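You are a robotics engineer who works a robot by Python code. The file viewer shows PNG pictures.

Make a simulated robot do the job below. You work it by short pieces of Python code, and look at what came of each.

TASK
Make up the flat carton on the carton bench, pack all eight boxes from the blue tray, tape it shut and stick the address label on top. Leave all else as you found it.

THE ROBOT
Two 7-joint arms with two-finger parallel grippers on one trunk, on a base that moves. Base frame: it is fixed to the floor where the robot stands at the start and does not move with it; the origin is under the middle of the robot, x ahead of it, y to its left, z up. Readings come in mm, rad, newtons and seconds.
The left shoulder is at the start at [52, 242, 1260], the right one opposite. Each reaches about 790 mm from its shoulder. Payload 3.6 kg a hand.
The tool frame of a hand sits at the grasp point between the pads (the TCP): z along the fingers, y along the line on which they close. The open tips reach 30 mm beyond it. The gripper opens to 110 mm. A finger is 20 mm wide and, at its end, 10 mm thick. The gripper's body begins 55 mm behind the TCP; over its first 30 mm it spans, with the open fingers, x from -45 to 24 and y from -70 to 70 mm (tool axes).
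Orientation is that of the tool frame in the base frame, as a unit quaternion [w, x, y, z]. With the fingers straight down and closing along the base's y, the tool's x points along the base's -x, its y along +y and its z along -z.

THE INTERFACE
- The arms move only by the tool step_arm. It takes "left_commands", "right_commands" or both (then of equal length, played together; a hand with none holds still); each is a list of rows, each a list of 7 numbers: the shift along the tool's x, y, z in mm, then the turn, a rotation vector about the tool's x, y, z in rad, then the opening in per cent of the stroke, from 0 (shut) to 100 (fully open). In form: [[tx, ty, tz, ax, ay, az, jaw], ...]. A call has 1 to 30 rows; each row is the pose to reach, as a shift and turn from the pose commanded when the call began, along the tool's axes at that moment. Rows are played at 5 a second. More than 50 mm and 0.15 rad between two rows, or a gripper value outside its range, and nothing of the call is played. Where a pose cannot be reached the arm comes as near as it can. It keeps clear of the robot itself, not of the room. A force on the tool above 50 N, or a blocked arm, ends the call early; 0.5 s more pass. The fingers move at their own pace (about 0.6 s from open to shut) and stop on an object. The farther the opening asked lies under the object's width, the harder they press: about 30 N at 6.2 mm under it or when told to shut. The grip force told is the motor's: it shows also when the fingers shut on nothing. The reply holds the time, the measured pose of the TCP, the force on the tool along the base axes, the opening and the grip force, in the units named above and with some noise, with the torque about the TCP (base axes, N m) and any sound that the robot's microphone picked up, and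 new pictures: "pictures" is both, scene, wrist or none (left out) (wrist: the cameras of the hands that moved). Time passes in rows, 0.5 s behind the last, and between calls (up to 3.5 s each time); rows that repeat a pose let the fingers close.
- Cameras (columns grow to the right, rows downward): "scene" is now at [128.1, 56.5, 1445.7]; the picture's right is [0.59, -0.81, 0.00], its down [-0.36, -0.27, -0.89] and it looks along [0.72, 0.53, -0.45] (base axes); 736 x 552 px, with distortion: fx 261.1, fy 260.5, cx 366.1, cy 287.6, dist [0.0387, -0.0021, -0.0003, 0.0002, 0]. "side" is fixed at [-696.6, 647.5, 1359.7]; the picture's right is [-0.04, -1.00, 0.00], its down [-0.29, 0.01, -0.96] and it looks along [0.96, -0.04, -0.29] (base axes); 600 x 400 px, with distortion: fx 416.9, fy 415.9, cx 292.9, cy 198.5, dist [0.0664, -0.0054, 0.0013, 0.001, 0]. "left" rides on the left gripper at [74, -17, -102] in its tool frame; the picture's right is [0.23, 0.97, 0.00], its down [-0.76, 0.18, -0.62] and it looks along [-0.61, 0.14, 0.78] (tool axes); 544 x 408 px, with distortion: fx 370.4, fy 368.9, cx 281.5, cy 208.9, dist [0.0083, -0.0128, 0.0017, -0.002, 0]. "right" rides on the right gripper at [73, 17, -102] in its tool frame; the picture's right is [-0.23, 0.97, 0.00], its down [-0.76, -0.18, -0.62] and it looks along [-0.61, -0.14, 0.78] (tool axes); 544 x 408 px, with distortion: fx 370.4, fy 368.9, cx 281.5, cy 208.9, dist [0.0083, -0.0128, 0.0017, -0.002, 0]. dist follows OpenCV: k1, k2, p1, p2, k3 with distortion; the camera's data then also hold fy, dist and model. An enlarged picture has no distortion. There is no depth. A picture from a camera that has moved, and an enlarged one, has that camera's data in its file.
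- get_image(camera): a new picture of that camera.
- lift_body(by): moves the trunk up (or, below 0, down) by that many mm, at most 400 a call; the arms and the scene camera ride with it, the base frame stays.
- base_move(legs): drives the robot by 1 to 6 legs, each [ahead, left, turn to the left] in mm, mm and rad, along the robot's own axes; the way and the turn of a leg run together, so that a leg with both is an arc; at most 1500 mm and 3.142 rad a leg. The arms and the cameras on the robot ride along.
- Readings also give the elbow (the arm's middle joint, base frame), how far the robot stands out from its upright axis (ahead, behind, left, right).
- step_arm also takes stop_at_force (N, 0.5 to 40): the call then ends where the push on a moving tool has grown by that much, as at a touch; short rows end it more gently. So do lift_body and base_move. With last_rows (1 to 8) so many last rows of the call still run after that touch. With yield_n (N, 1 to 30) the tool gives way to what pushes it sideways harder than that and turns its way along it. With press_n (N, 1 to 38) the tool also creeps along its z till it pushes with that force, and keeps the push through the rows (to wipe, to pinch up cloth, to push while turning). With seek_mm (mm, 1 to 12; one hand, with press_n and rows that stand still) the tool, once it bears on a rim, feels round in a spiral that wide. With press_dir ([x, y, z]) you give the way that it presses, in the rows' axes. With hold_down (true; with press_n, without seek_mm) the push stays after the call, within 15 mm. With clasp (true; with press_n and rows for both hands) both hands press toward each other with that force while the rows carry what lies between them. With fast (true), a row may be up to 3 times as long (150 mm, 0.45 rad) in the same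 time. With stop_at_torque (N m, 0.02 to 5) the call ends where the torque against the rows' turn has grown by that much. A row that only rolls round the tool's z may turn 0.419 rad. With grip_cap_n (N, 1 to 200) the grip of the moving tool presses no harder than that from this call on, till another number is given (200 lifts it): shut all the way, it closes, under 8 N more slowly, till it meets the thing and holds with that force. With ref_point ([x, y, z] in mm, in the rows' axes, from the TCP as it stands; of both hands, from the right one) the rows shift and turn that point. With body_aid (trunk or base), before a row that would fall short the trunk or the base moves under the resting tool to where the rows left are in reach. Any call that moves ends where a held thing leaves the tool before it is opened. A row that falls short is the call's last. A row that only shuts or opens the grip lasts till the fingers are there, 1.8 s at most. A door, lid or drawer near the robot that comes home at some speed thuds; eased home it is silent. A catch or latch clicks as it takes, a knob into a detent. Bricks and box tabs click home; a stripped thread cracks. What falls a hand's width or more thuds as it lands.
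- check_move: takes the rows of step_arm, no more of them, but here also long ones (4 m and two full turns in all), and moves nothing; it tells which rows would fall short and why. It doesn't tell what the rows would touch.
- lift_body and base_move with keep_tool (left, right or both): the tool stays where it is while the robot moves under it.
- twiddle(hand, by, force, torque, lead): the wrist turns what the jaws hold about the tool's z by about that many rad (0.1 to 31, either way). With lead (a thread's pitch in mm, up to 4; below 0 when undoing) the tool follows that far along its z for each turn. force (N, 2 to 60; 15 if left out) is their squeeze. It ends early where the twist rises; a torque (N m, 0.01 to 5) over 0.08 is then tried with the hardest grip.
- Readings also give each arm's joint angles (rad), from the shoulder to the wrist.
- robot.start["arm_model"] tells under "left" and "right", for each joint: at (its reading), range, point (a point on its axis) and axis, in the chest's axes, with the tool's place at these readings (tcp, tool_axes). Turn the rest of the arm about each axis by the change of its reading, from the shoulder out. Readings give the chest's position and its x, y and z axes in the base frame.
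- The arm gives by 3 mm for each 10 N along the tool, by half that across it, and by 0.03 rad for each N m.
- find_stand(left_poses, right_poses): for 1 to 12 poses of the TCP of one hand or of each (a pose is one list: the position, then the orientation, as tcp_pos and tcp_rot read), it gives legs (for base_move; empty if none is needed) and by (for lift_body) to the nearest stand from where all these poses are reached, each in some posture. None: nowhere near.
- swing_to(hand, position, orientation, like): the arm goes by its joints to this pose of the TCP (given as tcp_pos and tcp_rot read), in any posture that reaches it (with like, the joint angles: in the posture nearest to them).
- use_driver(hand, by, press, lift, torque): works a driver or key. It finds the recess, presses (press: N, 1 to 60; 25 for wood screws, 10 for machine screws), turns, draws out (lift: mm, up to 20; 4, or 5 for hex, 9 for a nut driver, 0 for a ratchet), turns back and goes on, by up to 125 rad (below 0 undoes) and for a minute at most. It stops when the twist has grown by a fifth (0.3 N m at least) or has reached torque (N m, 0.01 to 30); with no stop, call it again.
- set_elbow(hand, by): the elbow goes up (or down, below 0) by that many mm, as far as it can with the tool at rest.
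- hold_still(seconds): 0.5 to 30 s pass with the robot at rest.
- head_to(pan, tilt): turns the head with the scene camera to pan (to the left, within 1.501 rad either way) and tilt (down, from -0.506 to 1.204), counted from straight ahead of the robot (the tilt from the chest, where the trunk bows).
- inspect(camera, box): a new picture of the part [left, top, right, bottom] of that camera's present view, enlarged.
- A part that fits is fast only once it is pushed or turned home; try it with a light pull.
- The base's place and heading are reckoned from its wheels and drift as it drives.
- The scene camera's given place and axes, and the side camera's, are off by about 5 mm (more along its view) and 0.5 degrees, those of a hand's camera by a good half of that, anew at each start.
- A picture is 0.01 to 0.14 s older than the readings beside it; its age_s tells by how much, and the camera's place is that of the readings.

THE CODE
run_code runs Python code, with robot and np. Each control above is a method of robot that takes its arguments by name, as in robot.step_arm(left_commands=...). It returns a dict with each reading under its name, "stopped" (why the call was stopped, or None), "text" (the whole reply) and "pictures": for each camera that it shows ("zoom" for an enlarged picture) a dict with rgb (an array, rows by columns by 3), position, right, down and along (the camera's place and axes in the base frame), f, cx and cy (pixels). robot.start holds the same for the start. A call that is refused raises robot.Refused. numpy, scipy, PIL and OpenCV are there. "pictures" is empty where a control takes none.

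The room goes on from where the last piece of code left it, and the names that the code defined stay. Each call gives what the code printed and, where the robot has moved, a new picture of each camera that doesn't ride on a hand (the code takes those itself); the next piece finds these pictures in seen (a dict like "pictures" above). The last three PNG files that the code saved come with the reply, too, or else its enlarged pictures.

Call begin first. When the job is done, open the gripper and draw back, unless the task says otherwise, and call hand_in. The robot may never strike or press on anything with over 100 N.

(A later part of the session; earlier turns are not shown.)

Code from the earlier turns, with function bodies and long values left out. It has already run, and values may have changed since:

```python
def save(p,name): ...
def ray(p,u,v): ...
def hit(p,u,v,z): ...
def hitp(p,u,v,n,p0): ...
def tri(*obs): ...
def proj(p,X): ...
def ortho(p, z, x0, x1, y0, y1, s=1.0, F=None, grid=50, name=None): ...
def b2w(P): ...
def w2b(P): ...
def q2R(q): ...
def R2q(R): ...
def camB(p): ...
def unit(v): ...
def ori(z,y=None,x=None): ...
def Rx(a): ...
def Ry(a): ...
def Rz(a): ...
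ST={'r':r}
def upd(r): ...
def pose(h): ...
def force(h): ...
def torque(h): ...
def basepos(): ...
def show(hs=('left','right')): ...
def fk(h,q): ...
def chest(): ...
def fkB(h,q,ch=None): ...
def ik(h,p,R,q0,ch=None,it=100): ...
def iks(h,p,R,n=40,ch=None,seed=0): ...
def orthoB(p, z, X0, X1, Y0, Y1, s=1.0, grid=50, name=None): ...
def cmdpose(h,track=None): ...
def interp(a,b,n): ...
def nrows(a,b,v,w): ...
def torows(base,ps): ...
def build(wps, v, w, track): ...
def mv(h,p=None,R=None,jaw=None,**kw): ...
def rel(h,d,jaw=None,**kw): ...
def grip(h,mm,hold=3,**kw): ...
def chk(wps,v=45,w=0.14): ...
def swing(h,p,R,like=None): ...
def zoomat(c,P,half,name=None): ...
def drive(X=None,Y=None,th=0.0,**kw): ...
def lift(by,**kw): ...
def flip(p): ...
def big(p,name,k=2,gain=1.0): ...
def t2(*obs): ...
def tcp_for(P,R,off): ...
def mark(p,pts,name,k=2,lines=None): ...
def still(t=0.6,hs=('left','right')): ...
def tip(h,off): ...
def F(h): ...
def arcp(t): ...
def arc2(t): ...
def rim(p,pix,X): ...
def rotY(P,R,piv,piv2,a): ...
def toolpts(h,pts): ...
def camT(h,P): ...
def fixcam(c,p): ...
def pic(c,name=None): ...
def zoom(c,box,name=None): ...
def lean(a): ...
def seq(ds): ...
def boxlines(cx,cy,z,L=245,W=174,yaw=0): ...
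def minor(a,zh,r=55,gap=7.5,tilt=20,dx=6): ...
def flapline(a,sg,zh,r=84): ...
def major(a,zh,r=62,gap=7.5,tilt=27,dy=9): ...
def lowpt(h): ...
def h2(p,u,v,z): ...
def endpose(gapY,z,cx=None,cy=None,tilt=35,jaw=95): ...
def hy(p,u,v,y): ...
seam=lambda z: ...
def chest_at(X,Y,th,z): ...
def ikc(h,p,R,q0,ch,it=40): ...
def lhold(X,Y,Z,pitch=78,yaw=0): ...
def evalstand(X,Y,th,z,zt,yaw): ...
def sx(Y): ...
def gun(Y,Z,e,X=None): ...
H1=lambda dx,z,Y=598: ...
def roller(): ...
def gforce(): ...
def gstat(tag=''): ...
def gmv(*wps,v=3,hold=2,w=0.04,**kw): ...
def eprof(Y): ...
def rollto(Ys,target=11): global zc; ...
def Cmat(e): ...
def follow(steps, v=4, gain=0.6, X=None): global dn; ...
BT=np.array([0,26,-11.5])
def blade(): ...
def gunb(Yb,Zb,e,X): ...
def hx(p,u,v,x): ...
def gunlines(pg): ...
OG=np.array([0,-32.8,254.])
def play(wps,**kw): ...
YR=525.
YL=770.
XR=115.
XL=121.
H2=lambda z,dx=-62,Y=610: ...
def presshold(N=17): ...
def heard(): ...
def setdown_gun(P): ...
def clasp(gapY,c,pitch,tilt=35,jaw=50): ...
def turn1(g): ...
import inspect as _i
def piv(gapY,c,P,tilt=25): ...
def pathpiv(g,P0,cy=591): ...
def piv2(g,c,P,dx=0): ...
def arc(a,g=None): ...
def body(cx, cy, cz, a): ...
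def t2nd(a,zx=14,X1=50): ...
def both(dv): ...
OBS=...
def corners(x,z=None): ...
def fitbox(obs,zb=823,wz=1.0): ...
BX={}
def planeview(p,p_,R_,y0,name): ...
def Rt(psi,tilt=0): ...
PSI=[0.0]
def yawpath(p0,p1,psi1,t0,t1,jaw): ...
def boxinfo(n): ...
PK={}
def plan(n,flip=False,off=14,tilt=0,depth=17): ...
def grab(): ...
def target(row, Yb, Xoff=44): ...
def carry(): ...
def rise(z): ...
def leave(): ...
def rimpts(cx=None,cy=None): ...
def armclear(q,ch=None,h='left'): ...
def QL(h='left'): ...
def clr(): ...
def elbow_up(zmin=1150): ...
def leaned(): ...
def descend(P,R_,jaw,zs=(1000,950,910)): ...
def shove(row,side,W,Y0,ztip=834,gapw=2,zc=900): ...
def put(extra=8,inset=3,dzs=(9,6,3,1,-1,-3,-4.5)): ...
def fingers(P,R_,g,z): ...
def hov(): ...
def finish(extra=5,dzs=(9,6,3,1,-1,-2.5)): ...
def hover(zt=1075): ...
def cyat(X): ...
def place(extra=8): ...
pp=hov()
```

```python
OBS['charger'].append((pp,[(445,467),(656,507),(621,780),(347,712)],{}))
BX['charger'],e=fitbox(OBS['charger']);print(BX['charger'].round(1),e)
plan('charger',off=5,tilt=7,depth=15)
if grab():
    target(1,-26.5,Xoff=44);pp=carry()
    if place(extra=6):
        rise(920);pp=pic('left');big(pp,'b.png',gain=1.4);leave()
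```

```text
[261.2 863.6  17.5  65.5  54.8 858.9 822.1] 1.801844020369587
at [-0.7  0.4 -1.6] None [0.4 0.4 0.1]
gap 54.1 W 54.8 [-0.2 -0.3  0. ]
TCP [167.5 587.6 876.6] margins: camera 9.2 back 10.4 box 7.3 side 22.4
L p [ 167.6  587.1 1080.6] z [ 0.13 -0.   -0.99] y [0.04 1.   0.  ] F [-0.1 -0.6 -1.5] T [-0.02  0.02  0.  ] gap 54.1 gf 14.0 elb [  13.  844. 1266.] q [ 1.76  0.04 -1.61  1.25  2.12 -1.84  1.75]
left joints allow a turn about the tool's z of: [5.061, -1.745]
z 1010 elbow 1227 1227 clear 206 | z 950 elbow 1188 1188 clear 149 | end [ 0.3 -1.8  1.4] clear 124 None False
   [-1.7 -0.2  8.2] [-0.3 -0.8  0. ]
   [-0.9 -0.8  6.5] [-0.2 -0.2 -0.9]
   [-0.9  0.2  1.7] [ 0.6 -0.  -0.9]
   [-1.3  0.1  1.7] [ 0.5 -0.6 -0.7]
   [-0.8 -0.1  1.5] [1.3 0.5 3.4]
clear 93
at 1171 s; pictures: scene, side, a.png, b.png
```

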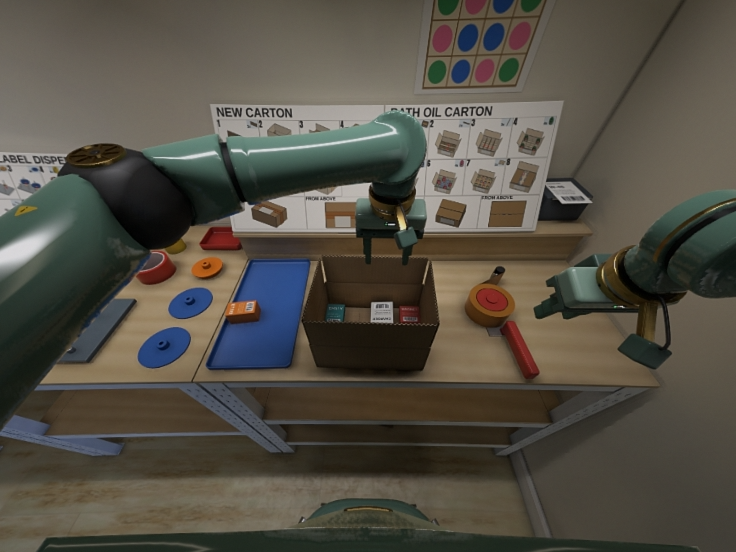

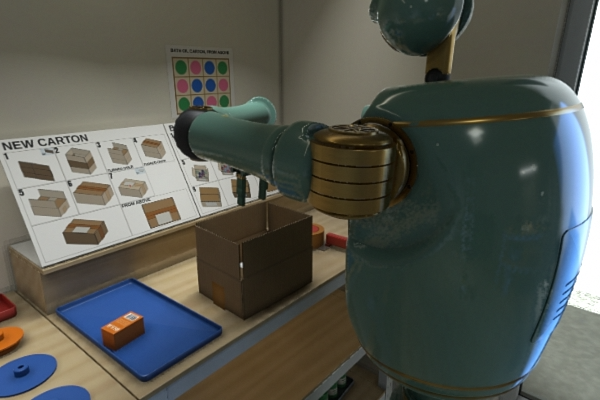

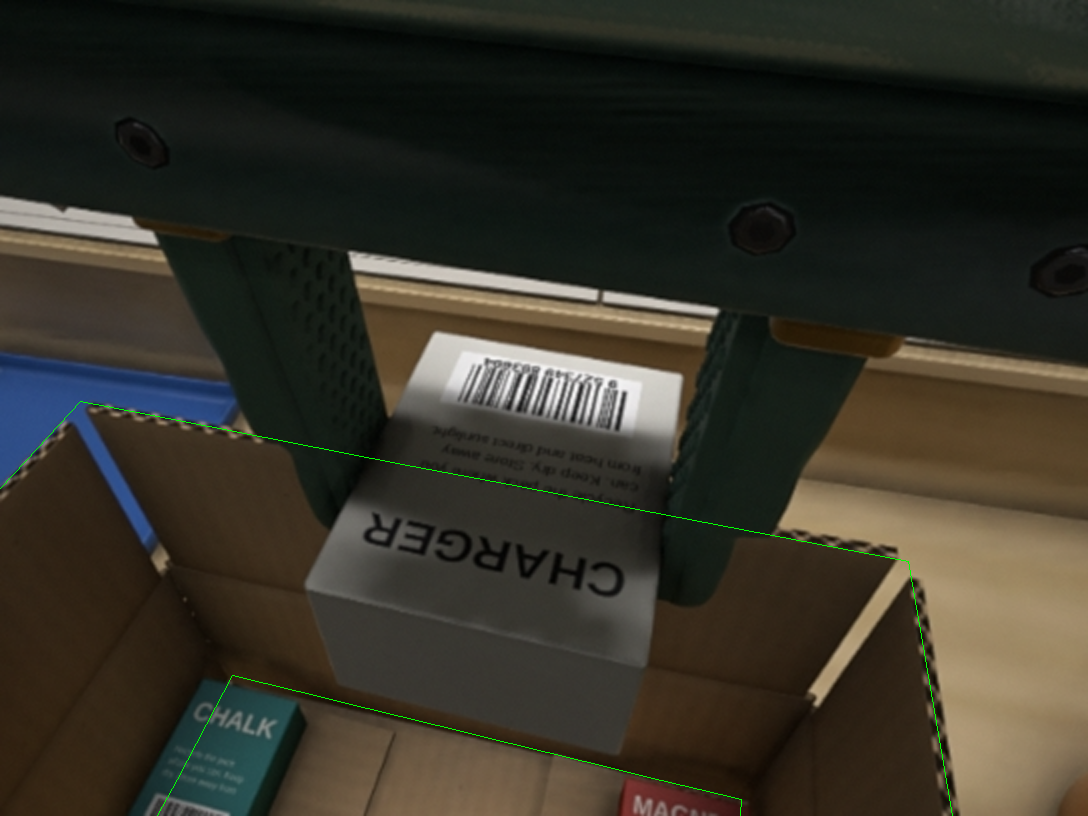

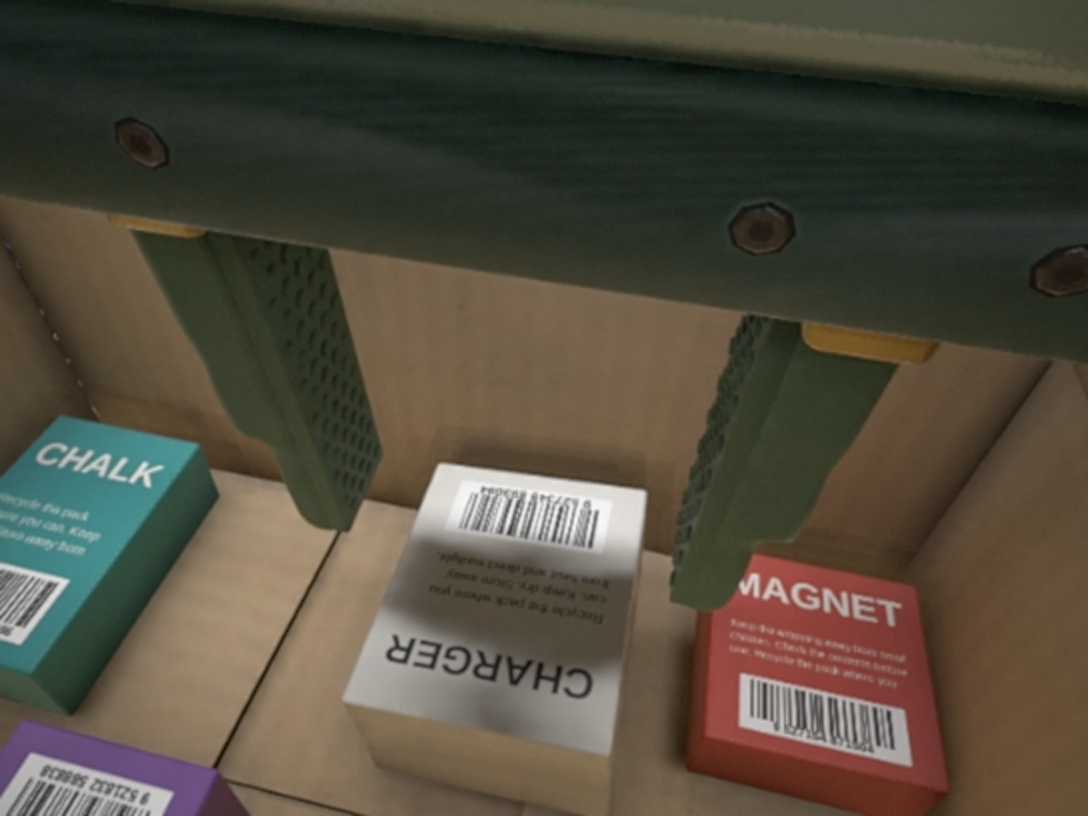

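```python
for uv,z in(((440,463),860),((343,701),860),((200,440),847),((33,672),847),((220,496),826),((72,713),826)): a=h2(pp,*uv,z);print(a.round(1),round(a[1]-cyat(a[0]),1))
plan('bulb',off=8,tilt=5,depth=15);print(PK['psi'])
pp=hov()
```

```text
[205.7 616.2 860. ] 3.8
[141.1 618.4 860. ] 2.9
[209.3 689.4 847. ] 77.1
[137.8 691.2 847. ] 75.6
[205.6 687.  826. ] 74.6
[137.4 690.5 826. ] 74.9
-81.53411171723712
L p [180.2 960.7 925.3] z [ 0.01 -0.09 -1.  ] y [ 0.99  0.15 -0.01] F [-0.4  0.1 -0.7] T [-0.01  0.02 -0.01] gap 54.9 gf 0.1 elb [ -92. 1076. 1138.] q [ 1.16  0.83 -1.14  1.34  1.86 -1.78 -0.43]
left joints allow a turn about the tool's z of: [2.618, -3.491]
at 1176 s; pictures: scene, side, a.png
```

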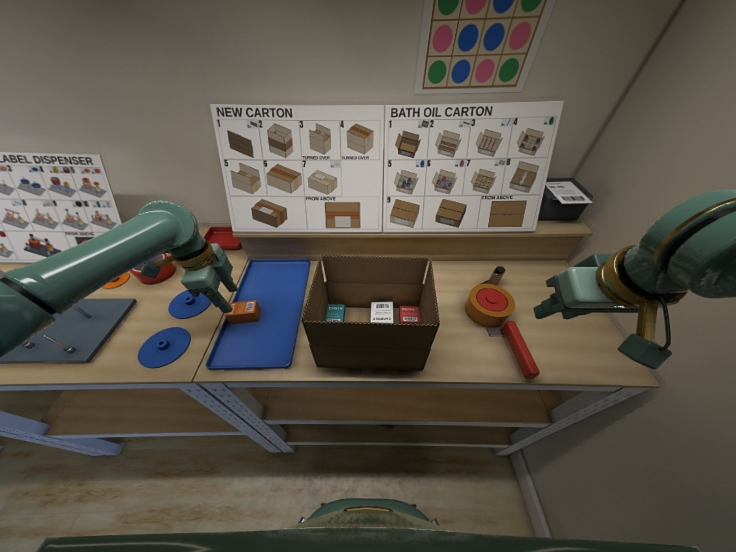

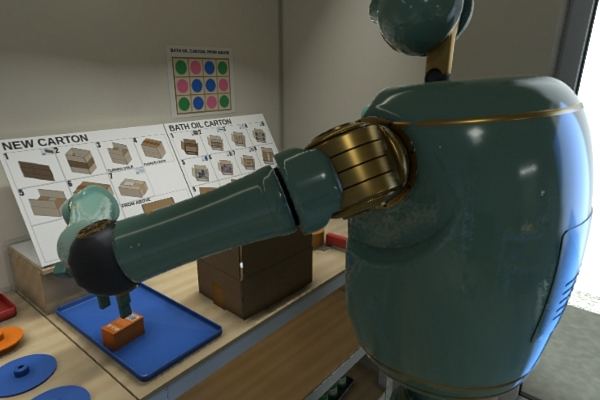

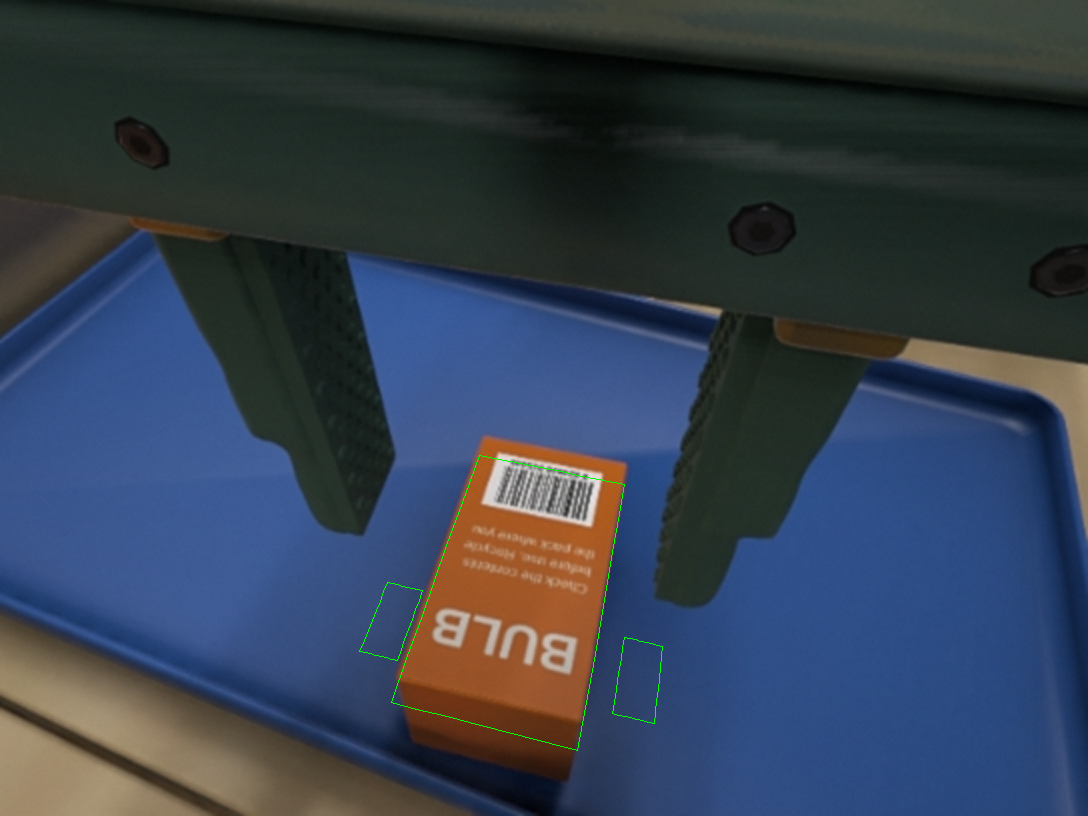

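```python
x,e=fitbox([(pp,[(483,436),(627,463),(580,722),(398,680)],{3:(413,741),2:(567,781)})],wz=3);print(x.round(1),e)
BX['bulb']=np.array([x[0],x[1],x[2]+90,x[4],x[3],x[5],x[6]])
plan('bulb',off=8,tilt=5,depth=16)
if grab():
    target(1,39.5,Xoff=44);pp=carry()
    if place(extra=5):
        rise(930);pp=pic('left');big(pp,'b.png',gain=1.4);leave()
        mv('left',[115,630,1130],Rt(0,-16),100,v=12,hold=2)
        pF=pic('left');big(pF,'a.png',gain=1.5)
```

```text
[185.3 943.5 -81.3  70.4  39.6 862.  823. ] 0.7542603201697902
at [ 0.7  1.5 -0.8] None [-0.5 -0.2 -0.4]
gap 38.4 W 39.6 [0.  0.6 0. ]
TCP [164.7 653.7 879.1] margins: camera 9.9 back 11.0 box 4.8 side 9.6
L p [ 164.4  653.7 1084.7] z [ 0.09 -0.   -1.  ] y [ 0.03  1.   -0.  ] F [ 0.1  0.4 -0.5] T [ 0.01 -0.    0.02] gap 38.4 gf 14.3 elb [   7.  910. 1270.] q [ 1.76  0.24 -1.6   1.42  2.17 -1.87  1.74]
left joints allow a turn about the tool's z of: [5.236, -1.92]
z 1010 elbow 1224 1224 clear 198 | z 950 elbow 1186 1186 clear 143 | end [-1.9  2.   2.1] clear 119 None False
   [0.8 0.4 7.6] [ 0.3 -0.4 -0.7]
   [-0.4  0.7  6.1] [-0.6  0.2 -0.7]
   [0.3 0.1 2.9] [-1.2  0.8 -0.6]
   [-0.4  0.2  0.5] [ 0.5 -0.5 -0.2]
   [-0.5 -0.5  0.7] [1.2 1.  1.3]
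   [-0.5 -0.5  0.6] [-1.4  0.9  4.3]
clear 82
L p [ 114.3  630.  1129.6] z [-0.26  0.   -0.96] y [0.01 1.   0.  ] F [-0.6 -0.3 -0.3] T [0.01 0.01 0.  ] gap 109.6 gf 0.1 elb [   9.  873. 1304.] q [ 1.88  0.12 -1.66  1.24  2.74 -2.11  1.83]
left joints allow a turn about the tool's z of: [5.411, -1.396]
at 1213 s; pictures: scene, side, b.png, a.png
```

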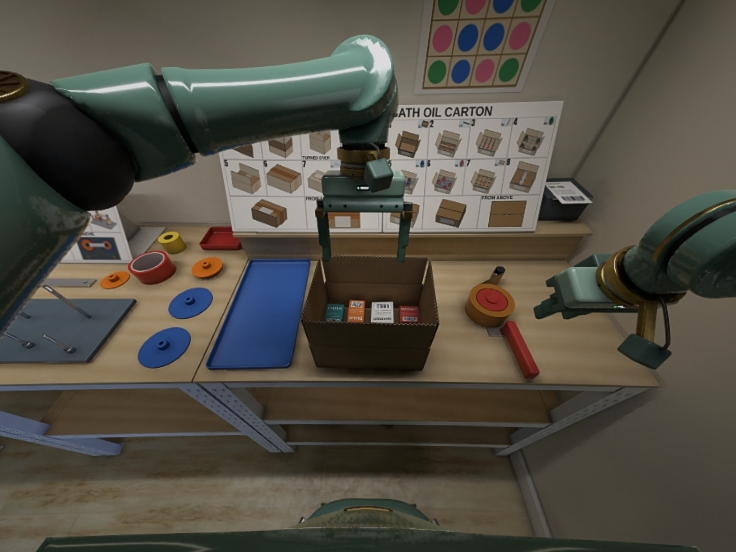

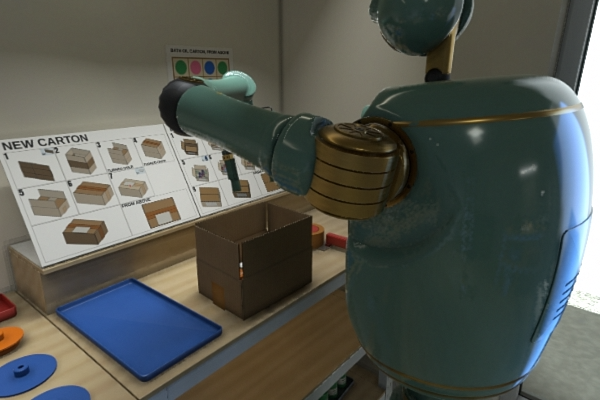

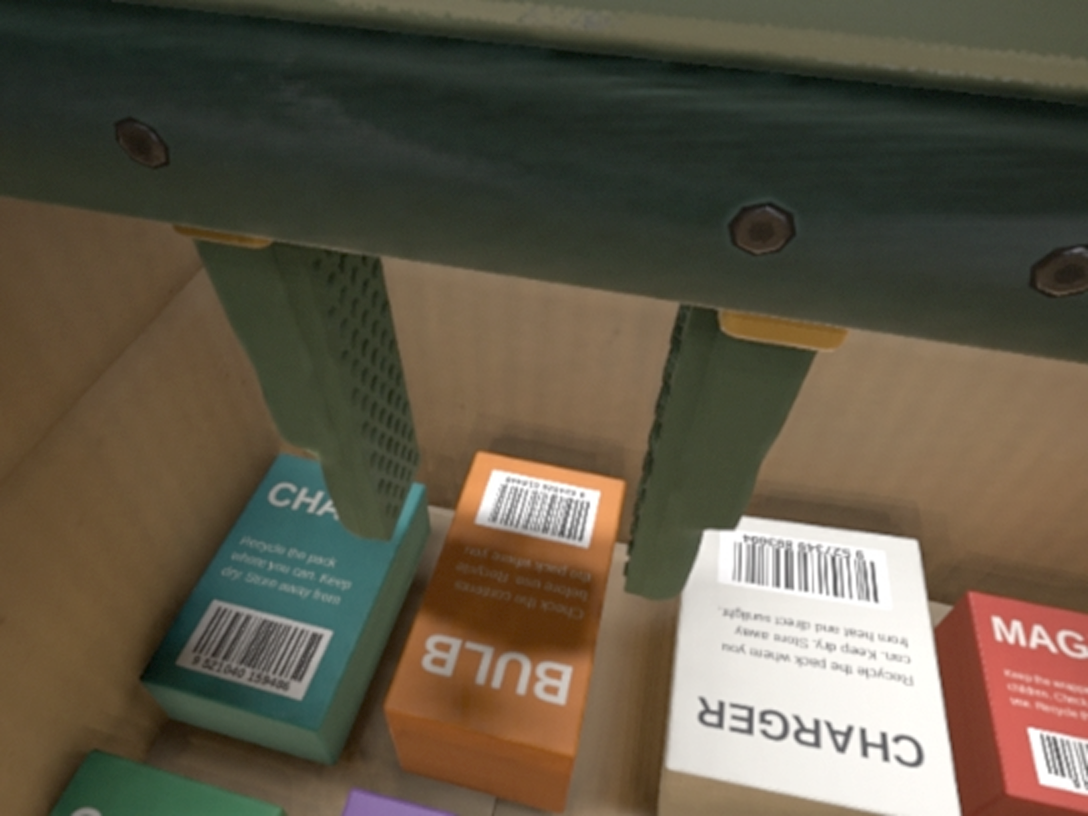

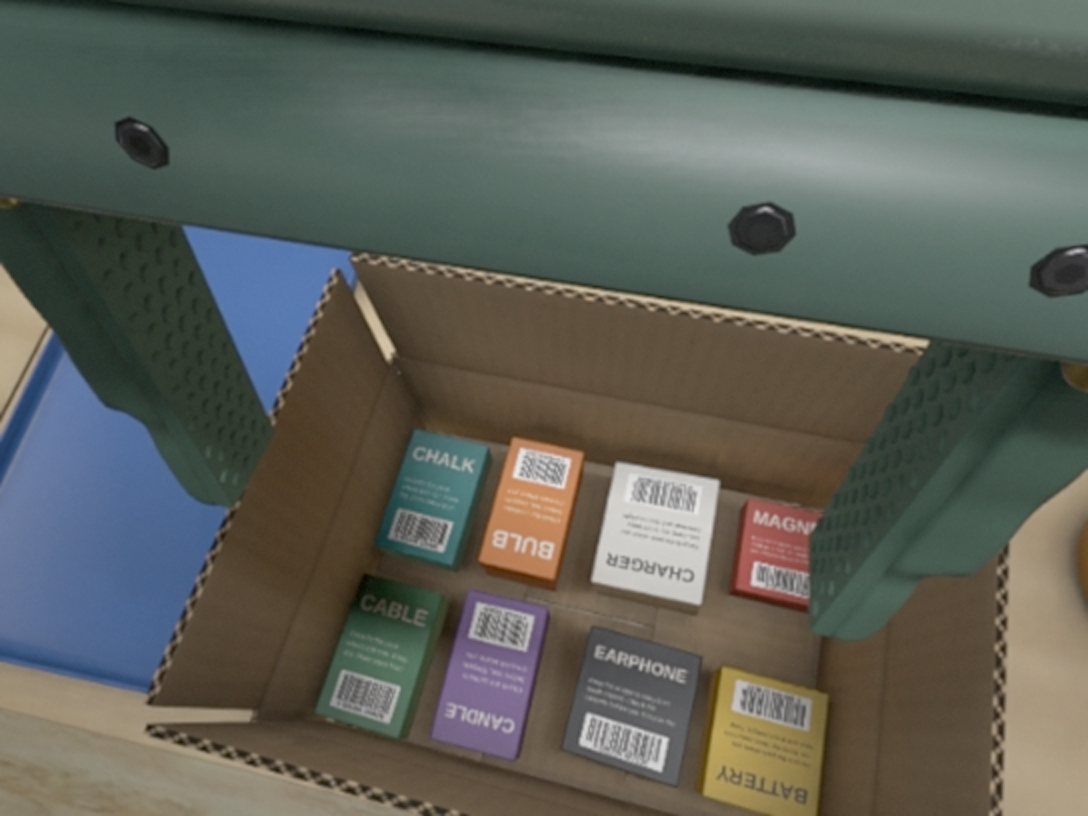

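```python
for nm,uv in dict(farL=(353,258),farR=(922,346),leftF=(340,270),leftN=(150,702),nearL=(148,730),near2=(440,812),rightF=(1003,555),rightN=(996,810)).items(): print(nm,h2(pF,*uv,1008).round(1))
print(hx(pF,397,358,216),hx(pF,253,720,47),hx(pF,860,443,215))
CX,CY=131.8,615.9;ZM=919;ZJ=922.5
grip('left',0,hold=4,grip_cap_n=200,quiet=True)
def up(d,dz): return {h:(d[h][0]+[0,0,dz],d[h][1],d[h][2]) for h in d}
s0=minor(-14,ZM)
play(seq([up(s0,85),s0]),v=20,w=0.1,hold=2)
p=zoomat('scene',[131,616,960],130,'a.png')
```

```text
farL [ 218.5  726.6 1008. ]
farR [ 217.6  519.  1008. ]
leftF [ 212.4  729.9 1008. ]
leftN [  53.5  740.1 1008. ]
nearL [  46.1  737.5 1008. ]
near2 [  44.5  646.1 1008. ]
rightF [ 148.9  495.  1008. ]
rightN [  77.6  498.8 1008. ]
[216.   726.54 926.71] [ 47.   745.37 910.65] [215.   509.81 921.6 ]
L p [137.8 770.2 991. ] z [-0.   -0.34 -0.94] y [ 0.    0.94 -0.34] F [-0.1  0.5 -0.6] T [-0.04  0.02 -0.03] gap 0.0 gf 23.2 elb [ -56. 1048. 1173.] q [ 1.38  0.73 -1.39  1.69  2.02 -1.55  1.36]
R p [135.6 461.9 993.4] z [-0.01  0.35 -0.94] y [0.   0.94 0.35] F [-0.3  0.2  0.1] T [0.01 0.01 0.  ] gap 0.2 gf 23.6 elb [ -67.  203. 1121.] q [ 1.12  0.69 -1.01  1.7   1.99 -1.84  1.46]
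left joints allow a turn about the tool's z of: [4.538, -1.745] | right joints allow a turn about the tool's z of: [1.571, -4.887]
at 1218 s; pictures: scene, side, a.png
```

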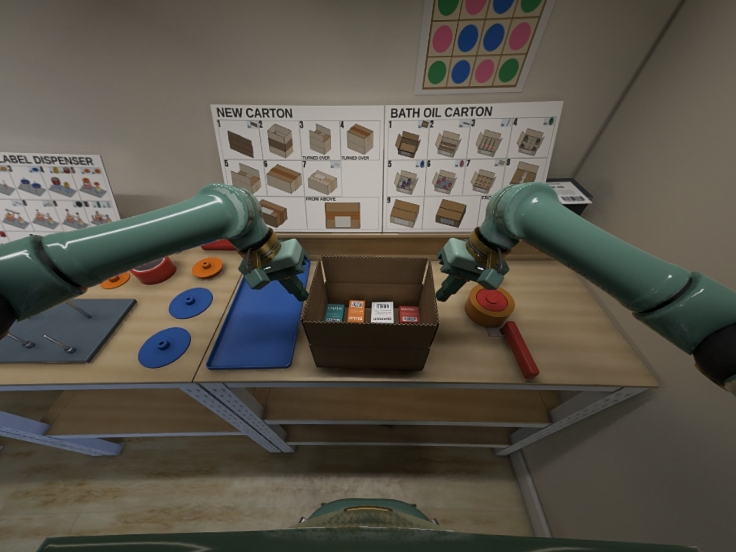

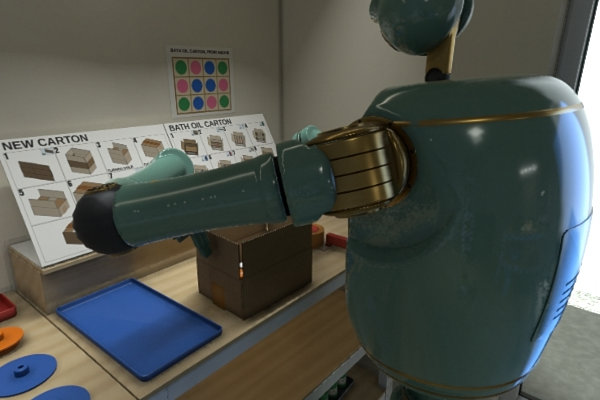

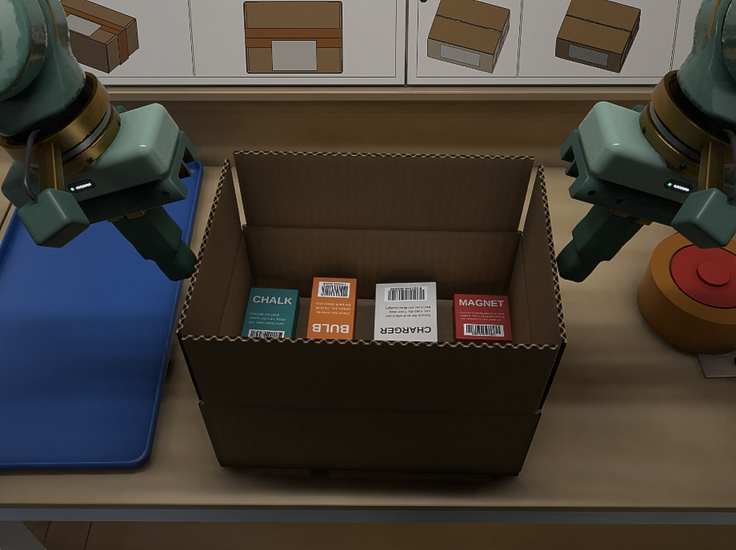

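```python
mv_=lambda ds,**k: play(seq(ds),track=True,quiet=True,**k)
play(seq([minor(-10,ZM)]),v=4,hold=2,quiet=True)
for a0,a1 in((-10,15),(15,45),(45,75)):
    mv_([minor(a,ZM) for a in range(a0+5,a1+1,5)],v=6,hold=2);print(a1,F('left').round(1),F('right').round(1),ST['r']['stopped'],leaned())
p=zoomat('scene',[131,616,960],110,'a.png')
```

```text
15 [-0.9  4.8 -2.9] [ 0.3 -5.3 -1.8] None False
45 [-2.4  6.1  0.3] [ 0.5 -6.3 -0.8] None False
75 [-1.3  5.2  4. ] [ 0.3 -5.6  3.9] None False
at 1224 s; pictures: scene, side, a.png
```

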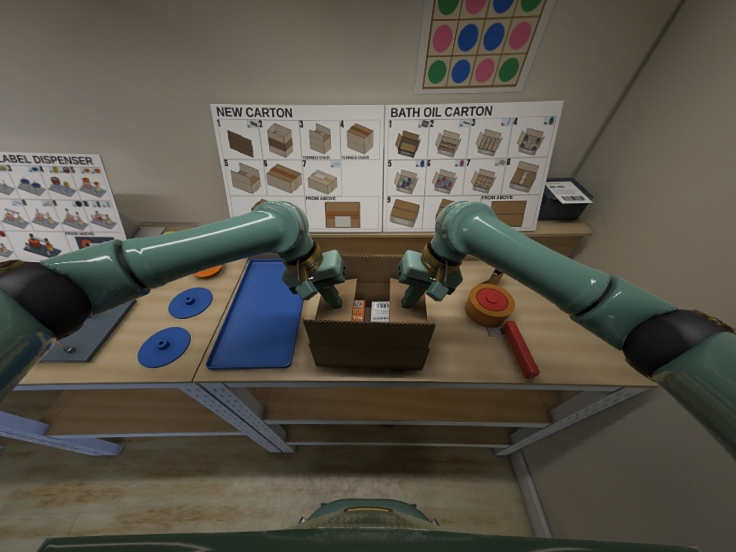

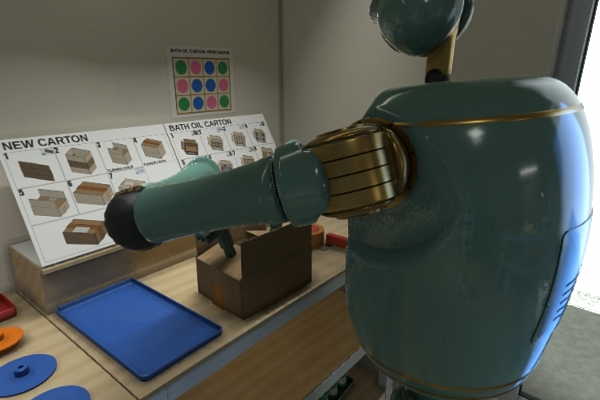

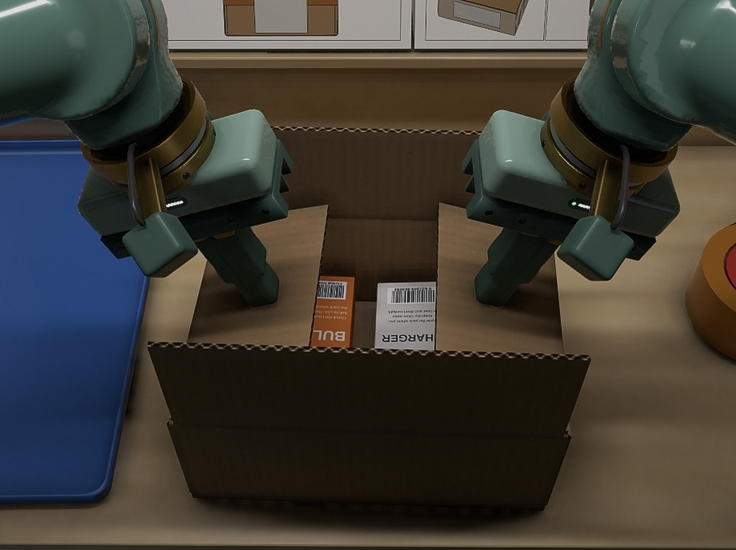

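```python
ok=True
for a in(82,88,94,100,106,111,115):
    mv_([minor(a,ZM)],v=4,hold=2);print(a,F('left').round(1),F('right').round(1),ST['r']['stopped'],leaned())
    if max(np.linalg.norm(F('left')),np.linalg.norm(F('right')))>13: ok=False;break
if ok:
    still(10)
    for a in(105,97,92,87,82):
        mv_([minor(a,ZM)],v=4,hold=3);print(a,F('left').round(1),F('right').round(1))
p=zoomat('scene',[131,616,960],110,'a.png')
```

```text
82 [-2.7  4.3  4.1] [ 0.7 -5.2  3.7] None False
88 [0.7 5.  3.6] [-0.  -4.5  3.4] None False
94 [0.7 2.9 5. ] [ 1.1 -3.6  3.7] None False
100 [0.9 2.9 3.9] [-0.2 -2.2  4. ] None False
106 [1.6 1.4 4.9] [ 0.9 -1.9  5.3] None False
111 [1.9 2.1 6.6] [ 0.2 -1.6  5.7] None False
115 [0.9 1.9 4.8] [ 0.  -0.6  5.5] None False
L p [137.6 696.4 926. ] z [-0.   -0.35 -0.94] y [ 0.    0.94 -0.35] F [-0.3  0.2  3.6] T [ 0.03 -0.02  0.01] gap 0.0 gf 23.5 elb [ -35.  996. 1132.] q [ 1.27  0.52 -1.44  1.56  1.83 -1.42  1.39]
R p [138.2 536.7 925. ] z [ 0.    0.34 -0.94] y [-0.    0.94  0.34] F [ 0.4 -1.4  3.5] T [-0.05  0.02  0.01] gap 0.2 gf 23.5 elb [ -57.  258. 1080.] q [ 1.03  0.48 -1.08  1.58  1.74 -1.72  1.45]
105 [-1.7  0.3  1.5] [2.  1.8 1.9]
97 [ 0.2 -0.8  0.4] [-0.3  0.2  0.3]
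92 [-0.1 -0.1  0.4] [0.7 0.7 0.6]
87 [-0.1  0.4  0.1] [ 0.3 -0.6  0.5]
82 [ 0.2 -0.1  0. ] [-0.4 -0.3 -0.5]
at 1246 s; pictures: scene, side, a.png
```

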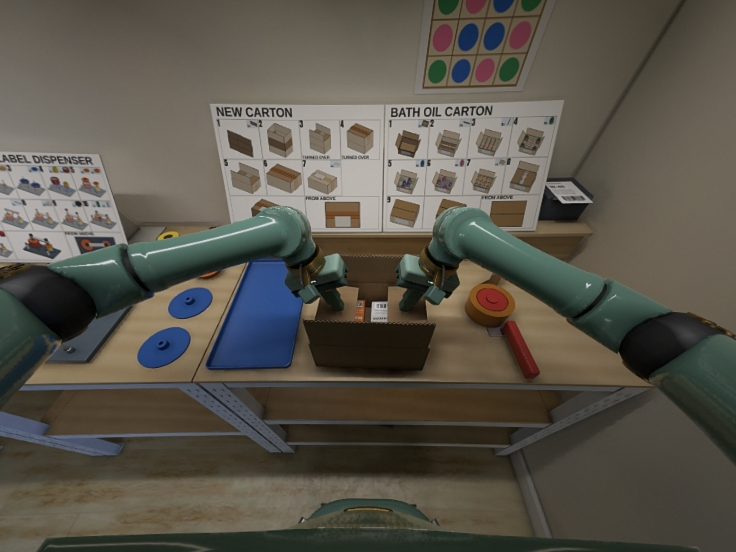

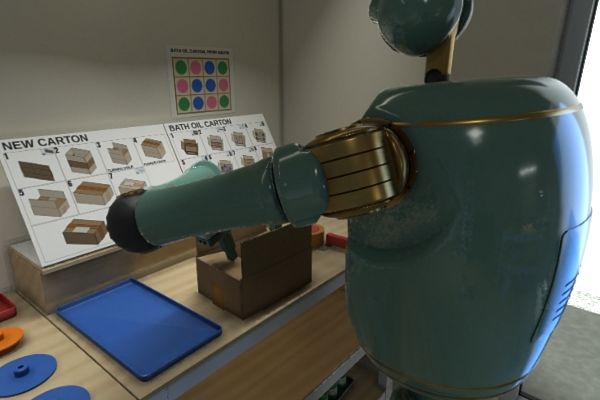

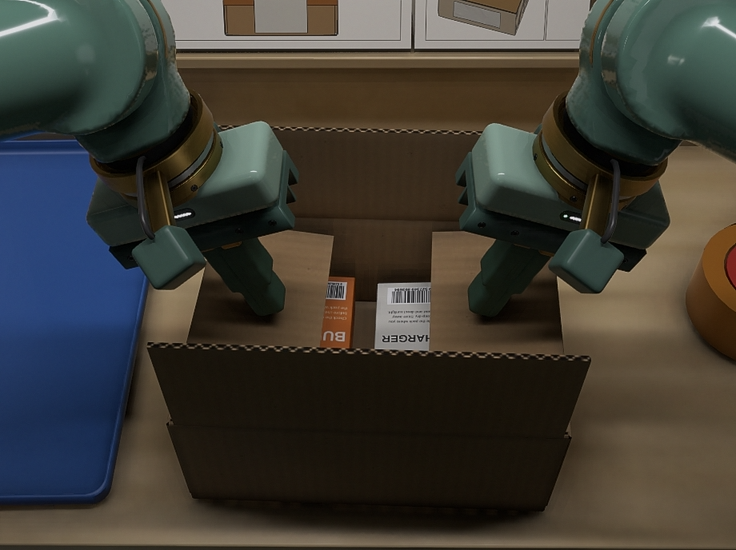

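```python
mj=lambda a,**k: major(a,ZJ,tilt=30,dy=4,**k)
s1=up(minor(60,ZM),100)
play(seq([up(minor(70,ZM),15),s1]),v=15,quiet=True)
m0=mj(-14);m0u=up(m0,65)
m0o={h:(m0u[h][0]+[0,sg*50,0],m0u[h][1],0) for h,sg in(('left',1),('right',-1))}
chk(seq([m0o,m0u,m0]+[mj(a) for a in range(0,91,15)]))
play(seq([m0o,m0u]),v=15,w=0.1,hold=1,quiet=True)
play(seq([m0]),v=10,hold=2)
p=zoomat('scene',[131,616,960],130,'a.png')
```

```text
every row is in reach
L p [ 19.8 638.6 999.6] z [ 0.01 -0.5  -0.86] y [1.   0.   0.01] F [-1.4 -0.7  0.9] T [ 0.02  0.01 -0.01] gap 0.0 gf 23.3 elb [ -52. 1010. 1107.] q [ 1.13  0.56 -1.23  2.1   1.72 -1.54  0.28]
R p [244.2 592.6 999. ] z [ 0.    0.5  -0.87] y [-1.  0. -0.] F [ 0.7 -0.  -0.8] T [-0.   -0.03 -0.01] gap 0.2 gf 23.6 elb [ -12.  371. 1115.] q [ 1.18  0.1  -0.72  0.97  1.74 -1.87 -0.39]
left joints allow a turn about the tool's z of: [3.316, -2.793] | right joints allow a turn about the tool's z of: [3.491, -2.618]
at 1255 s; pictures: scene, side, a.png
```

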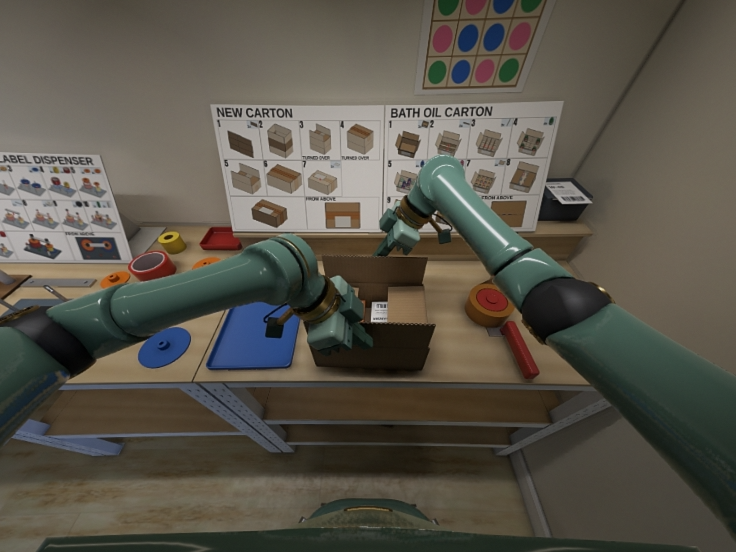

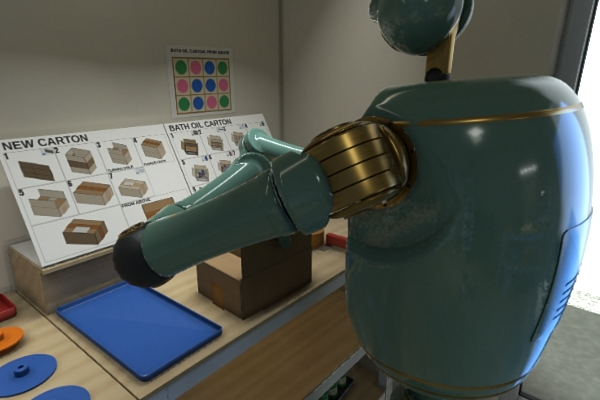

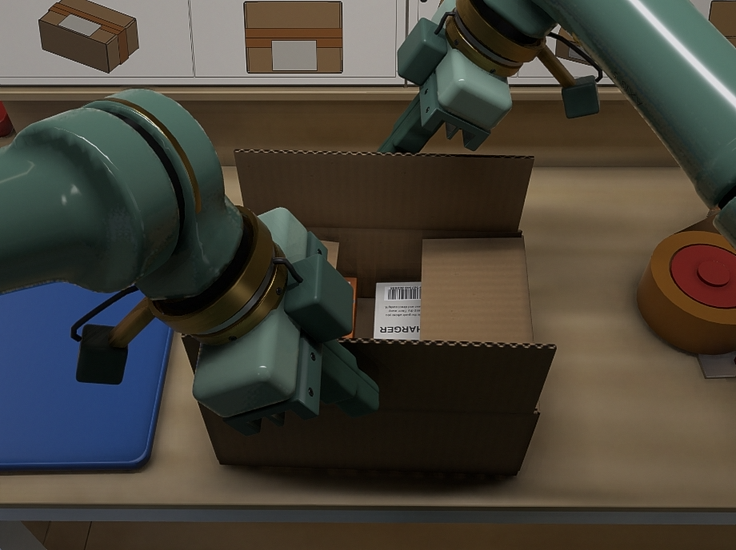

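```python
ok=True
for a0,a1 in((-15,10),(10,35),(35,60),(60,80)):
    mv_([mj(a) for a in range(a0+5,a1+1,5)],v=6,hold=2);print(a1,F('left').round(1),F('right').round(1),ST['r']['stopped'],leaned())
    if max(np.linalg.norm(F('left')),np.linalg.norm(F('right')))>16: ok=False;break
p=zoomat('scene',[131,616,930],110,'a.png')
```

```text
10 [-5.5  1.5 -0.8] [ 5.5 -1.1 -1.2] None False
35 [-9.7  2.6 -0.1] [ 9.7 -2.4 -1.4] None False
60 [-5.7 -1.5  2.1] [6.  0.1 2.5] None False
80 [-3.9 -1.5  3.4] [ 4.3 -1.2  4.8] None False
at 1262 s; pictures: scene, side, a.png
```

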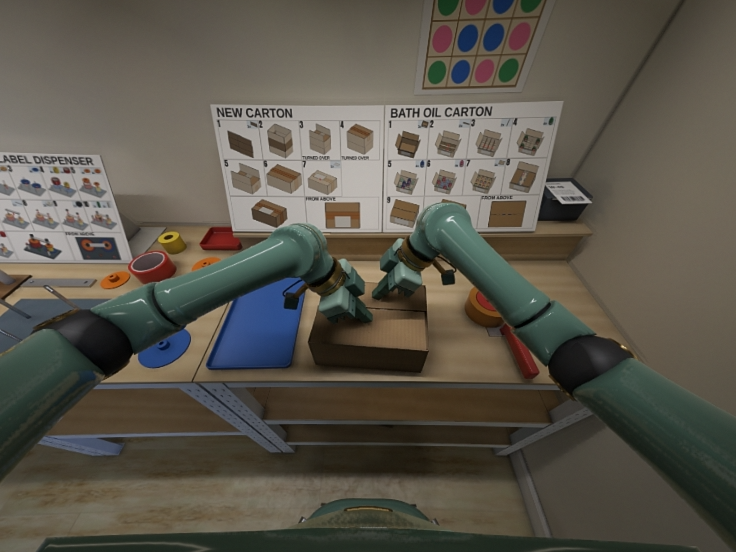

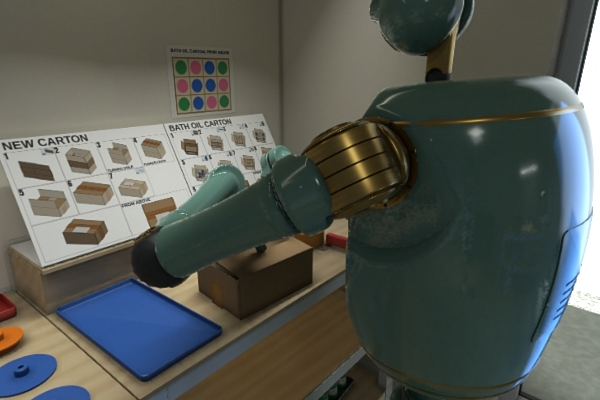

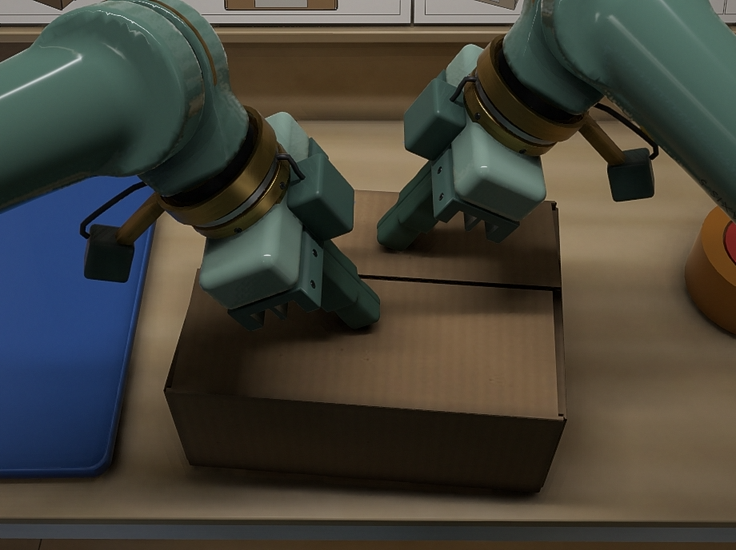

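```python
for a in(83,86,88,89.5,91,92.5,94,95.5,97):
    mv_([mj(a)],v=3,hold=2);print(a,F('left').round(1),F('right').round(1),tip('left',[10,0,30]).round(1),tip('right',[10,0,30]).round(1))
    if min(F('left')[2],F('right')[2])>9: break
still(30);still(30)
p=zoomat('scene',[131,616,930],110,'a.png')
```

```text
83 [-2.8  0.   4.2] [3.8 0.1 4.8] [101.7 630.9 928.8] [162.2 598.3 928.7]
86 [-1.3 -2.6  4.5] [2.2 0.9 4.8] [102.9 631.1 926. ] [161.5 599.  924.3]
88 [-2.3  0.4  3.9] [ 3.  -0.8  6.3] [102.4 630.5 924.7] [160.4 599.3 923.6]
89.5 [-2.2  0.7  5.3] [4.5 0.2 9.7] [102.5 630.5 924.3] [160.3 599.3 923.5]
91 [-1.6 -0.2 11.5] [ 6.4  0.  11. ] [102.6 630.4 924.3] [160.3 599.2 923.4]
L p [102.1 637.1 955.2] z [ 0.01 -0.51 -0.86] y [1.   0.   0.01] F [-1.2 -1.2 11.1] T [-0.11  0.09 -0.04] gap 0.0 gf 23.2 elb [ -52.  981. 1088.] q [ 1.08  0.46 -1.18  1.71  1.73 -1.49 -0.06]
R p [159.7 592.6 954.3] z [ 0.01  0.51 -0.86] y [-1.    0.   -0.01] F [ 4.1  0.1 11.5] T [ 0.12 -0.12 -0.03] gap 0.2 gf 22.9 elb [ -61.  321. 1041.] q [ 0.91  0.25 -0.76  1.46  1.68 -1.85 -0.19]
L p [102.1 637.1 955.2] z [ 0.01 -0.51 -0.86] y [1.   0.   0.01] F [-2.6 -0.7  9.6] T [-0.08  0.07 -0.01] gap 0.0 gf 23.1 elb [ -52.  981. 1088.] q [ 1.08  0.46 -1.18  1.71  1.73 -1.49 -0.06]
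R p [159.7 592.7 954.3] z [ 0.01  0.51 -0.86] y [-1.    0.   -0.01] F [ 4.3  0.2 12. ] T [ 0.08 -0.12 -0.04] gap 0.2 gf 23.9 elb [ -61.  321. 1041.] q [ 0.91  0.25 -0.76  1.46  1.68 -1.85 -0.19]
at 1325 s; pictures: scene, side, a.png
```

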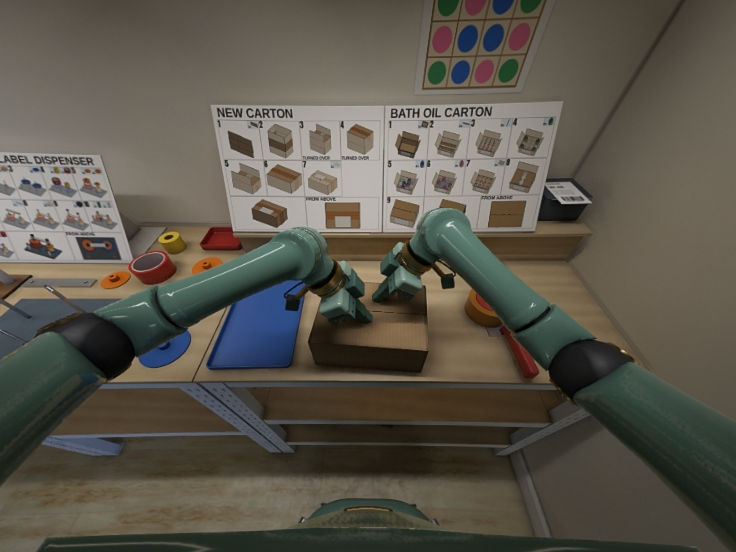

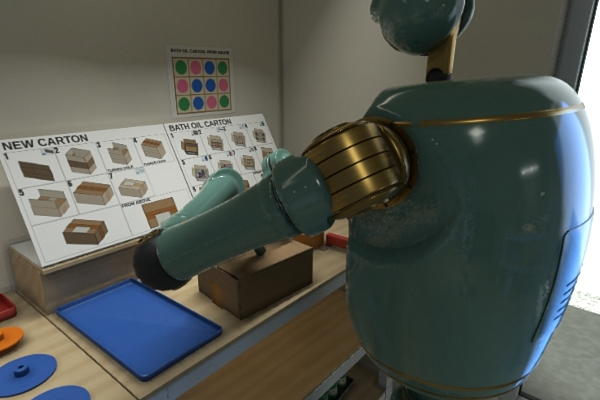

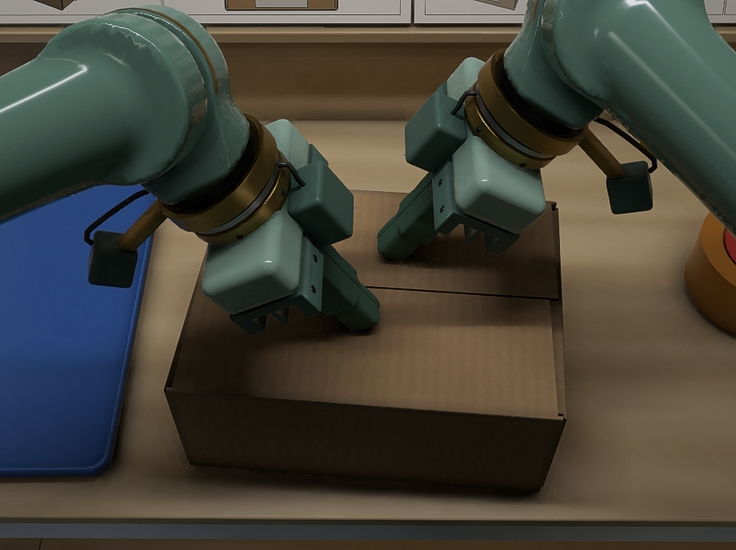

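```python
mv_([mj(a) for a in(85,78,70,62)],v=5,hold=1)
m1=up(mj(62),50);m1={h:(m1[h][0]+[0,sg*110,0],m1[h][1],95) for h,sg in(('left',1),('right',-1))}
play(seq([up(mj(62),25),m1]),v=15,hold=1,quiet=True)
p=zoomat('scene',[131,616,930],110,'a.png')
import linecache
ks=sorted([k for k in linecache.cache if k.startswith('code')],key=lambda k:int(k[4:]))
print(ks[:3],ks[-3:])
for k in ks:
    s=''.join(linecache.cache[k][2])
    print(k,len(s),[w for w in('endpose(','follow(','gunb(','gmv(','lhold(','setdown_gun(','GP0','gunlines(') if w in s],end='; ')
print(OG,BT,XL,XR,YL,YR);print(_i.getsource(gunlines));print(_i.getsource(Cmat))
```

```text
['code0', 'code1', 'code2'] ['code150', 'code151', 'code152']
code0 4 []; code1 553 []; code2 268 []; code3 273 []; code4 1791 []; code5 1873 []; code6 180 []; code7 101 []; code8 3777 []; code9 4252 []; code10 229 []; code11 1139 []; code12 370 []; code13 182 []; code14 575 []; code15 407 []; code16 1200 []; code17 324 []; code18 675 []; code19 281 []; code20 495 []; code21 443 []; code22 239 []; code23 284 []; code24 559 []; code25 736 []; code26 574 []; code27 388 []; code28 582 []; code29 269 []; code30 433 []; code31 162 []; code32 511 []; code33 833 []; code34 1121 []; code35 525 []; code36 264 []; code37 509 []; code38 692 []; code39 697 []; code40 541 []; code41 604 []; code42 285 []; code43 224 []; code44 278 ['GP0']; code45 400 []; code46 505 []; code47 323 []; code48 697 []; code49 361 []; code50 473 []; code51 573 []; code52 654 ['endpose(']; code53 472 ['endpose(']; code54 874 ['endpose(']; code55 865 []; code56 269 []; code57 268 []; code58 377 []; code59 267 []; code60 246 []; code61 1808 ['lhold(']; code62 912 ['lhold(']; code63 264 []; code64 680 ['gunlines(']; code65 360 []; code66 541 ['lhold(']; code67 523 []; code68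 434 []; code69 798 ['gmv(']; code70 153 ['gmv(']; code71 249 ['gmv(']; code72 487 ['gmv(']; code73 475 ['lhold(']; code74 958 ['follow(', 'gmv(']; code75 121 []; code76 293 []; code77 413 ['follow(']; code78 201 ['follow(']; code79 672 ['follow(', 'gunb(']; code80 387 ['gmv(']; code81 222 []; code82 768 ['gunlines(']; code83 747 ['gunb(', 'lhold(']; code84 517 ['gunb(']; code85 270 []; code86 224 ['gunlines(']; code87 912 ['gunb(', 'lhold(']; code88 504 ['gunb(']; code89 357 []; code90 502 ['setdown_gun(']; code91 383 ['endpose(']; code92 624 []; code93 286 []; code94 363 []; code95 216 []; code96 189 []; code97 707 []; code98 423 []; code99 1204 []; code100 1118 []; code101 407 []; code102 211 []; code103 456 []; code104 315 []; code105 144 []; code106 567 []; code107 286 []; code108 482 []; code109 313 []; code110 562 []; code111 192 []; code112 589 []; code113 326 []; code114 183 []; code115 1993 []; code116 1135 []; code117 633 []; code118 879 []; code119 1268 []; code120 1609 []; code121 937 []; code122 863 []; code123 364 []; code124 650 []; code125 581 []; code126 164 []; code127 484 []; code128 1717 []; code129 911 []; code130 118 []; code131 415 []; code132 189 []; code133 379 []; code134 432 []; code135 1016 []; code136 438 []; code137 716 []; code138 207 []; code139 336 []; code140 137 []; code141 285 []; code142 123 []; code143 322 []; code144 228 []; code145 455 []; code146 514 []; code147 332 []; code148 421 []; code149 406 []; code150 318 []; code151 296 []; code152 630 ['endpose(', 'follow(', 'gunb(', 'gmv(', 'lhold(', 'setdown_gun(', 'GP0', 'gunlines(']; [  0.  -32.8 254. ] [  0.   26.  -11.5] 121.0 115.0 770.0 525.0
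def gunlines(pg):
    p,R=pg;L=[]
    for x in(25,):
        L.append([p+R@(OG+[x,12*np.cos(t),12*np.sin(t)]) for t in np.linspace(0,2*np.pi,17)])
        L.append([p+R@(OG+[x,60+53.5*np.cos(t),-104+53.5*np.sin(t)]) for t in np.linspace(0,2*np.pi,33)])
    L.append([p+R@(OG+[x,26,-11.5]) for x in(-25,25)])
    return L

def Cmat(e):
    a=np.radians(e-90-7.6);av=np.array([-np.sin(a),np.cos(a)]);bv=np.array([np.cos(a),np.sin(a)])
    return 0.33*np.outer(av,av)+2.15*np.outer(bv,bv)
at 1330 s; pictures: scene, side, a.png
```

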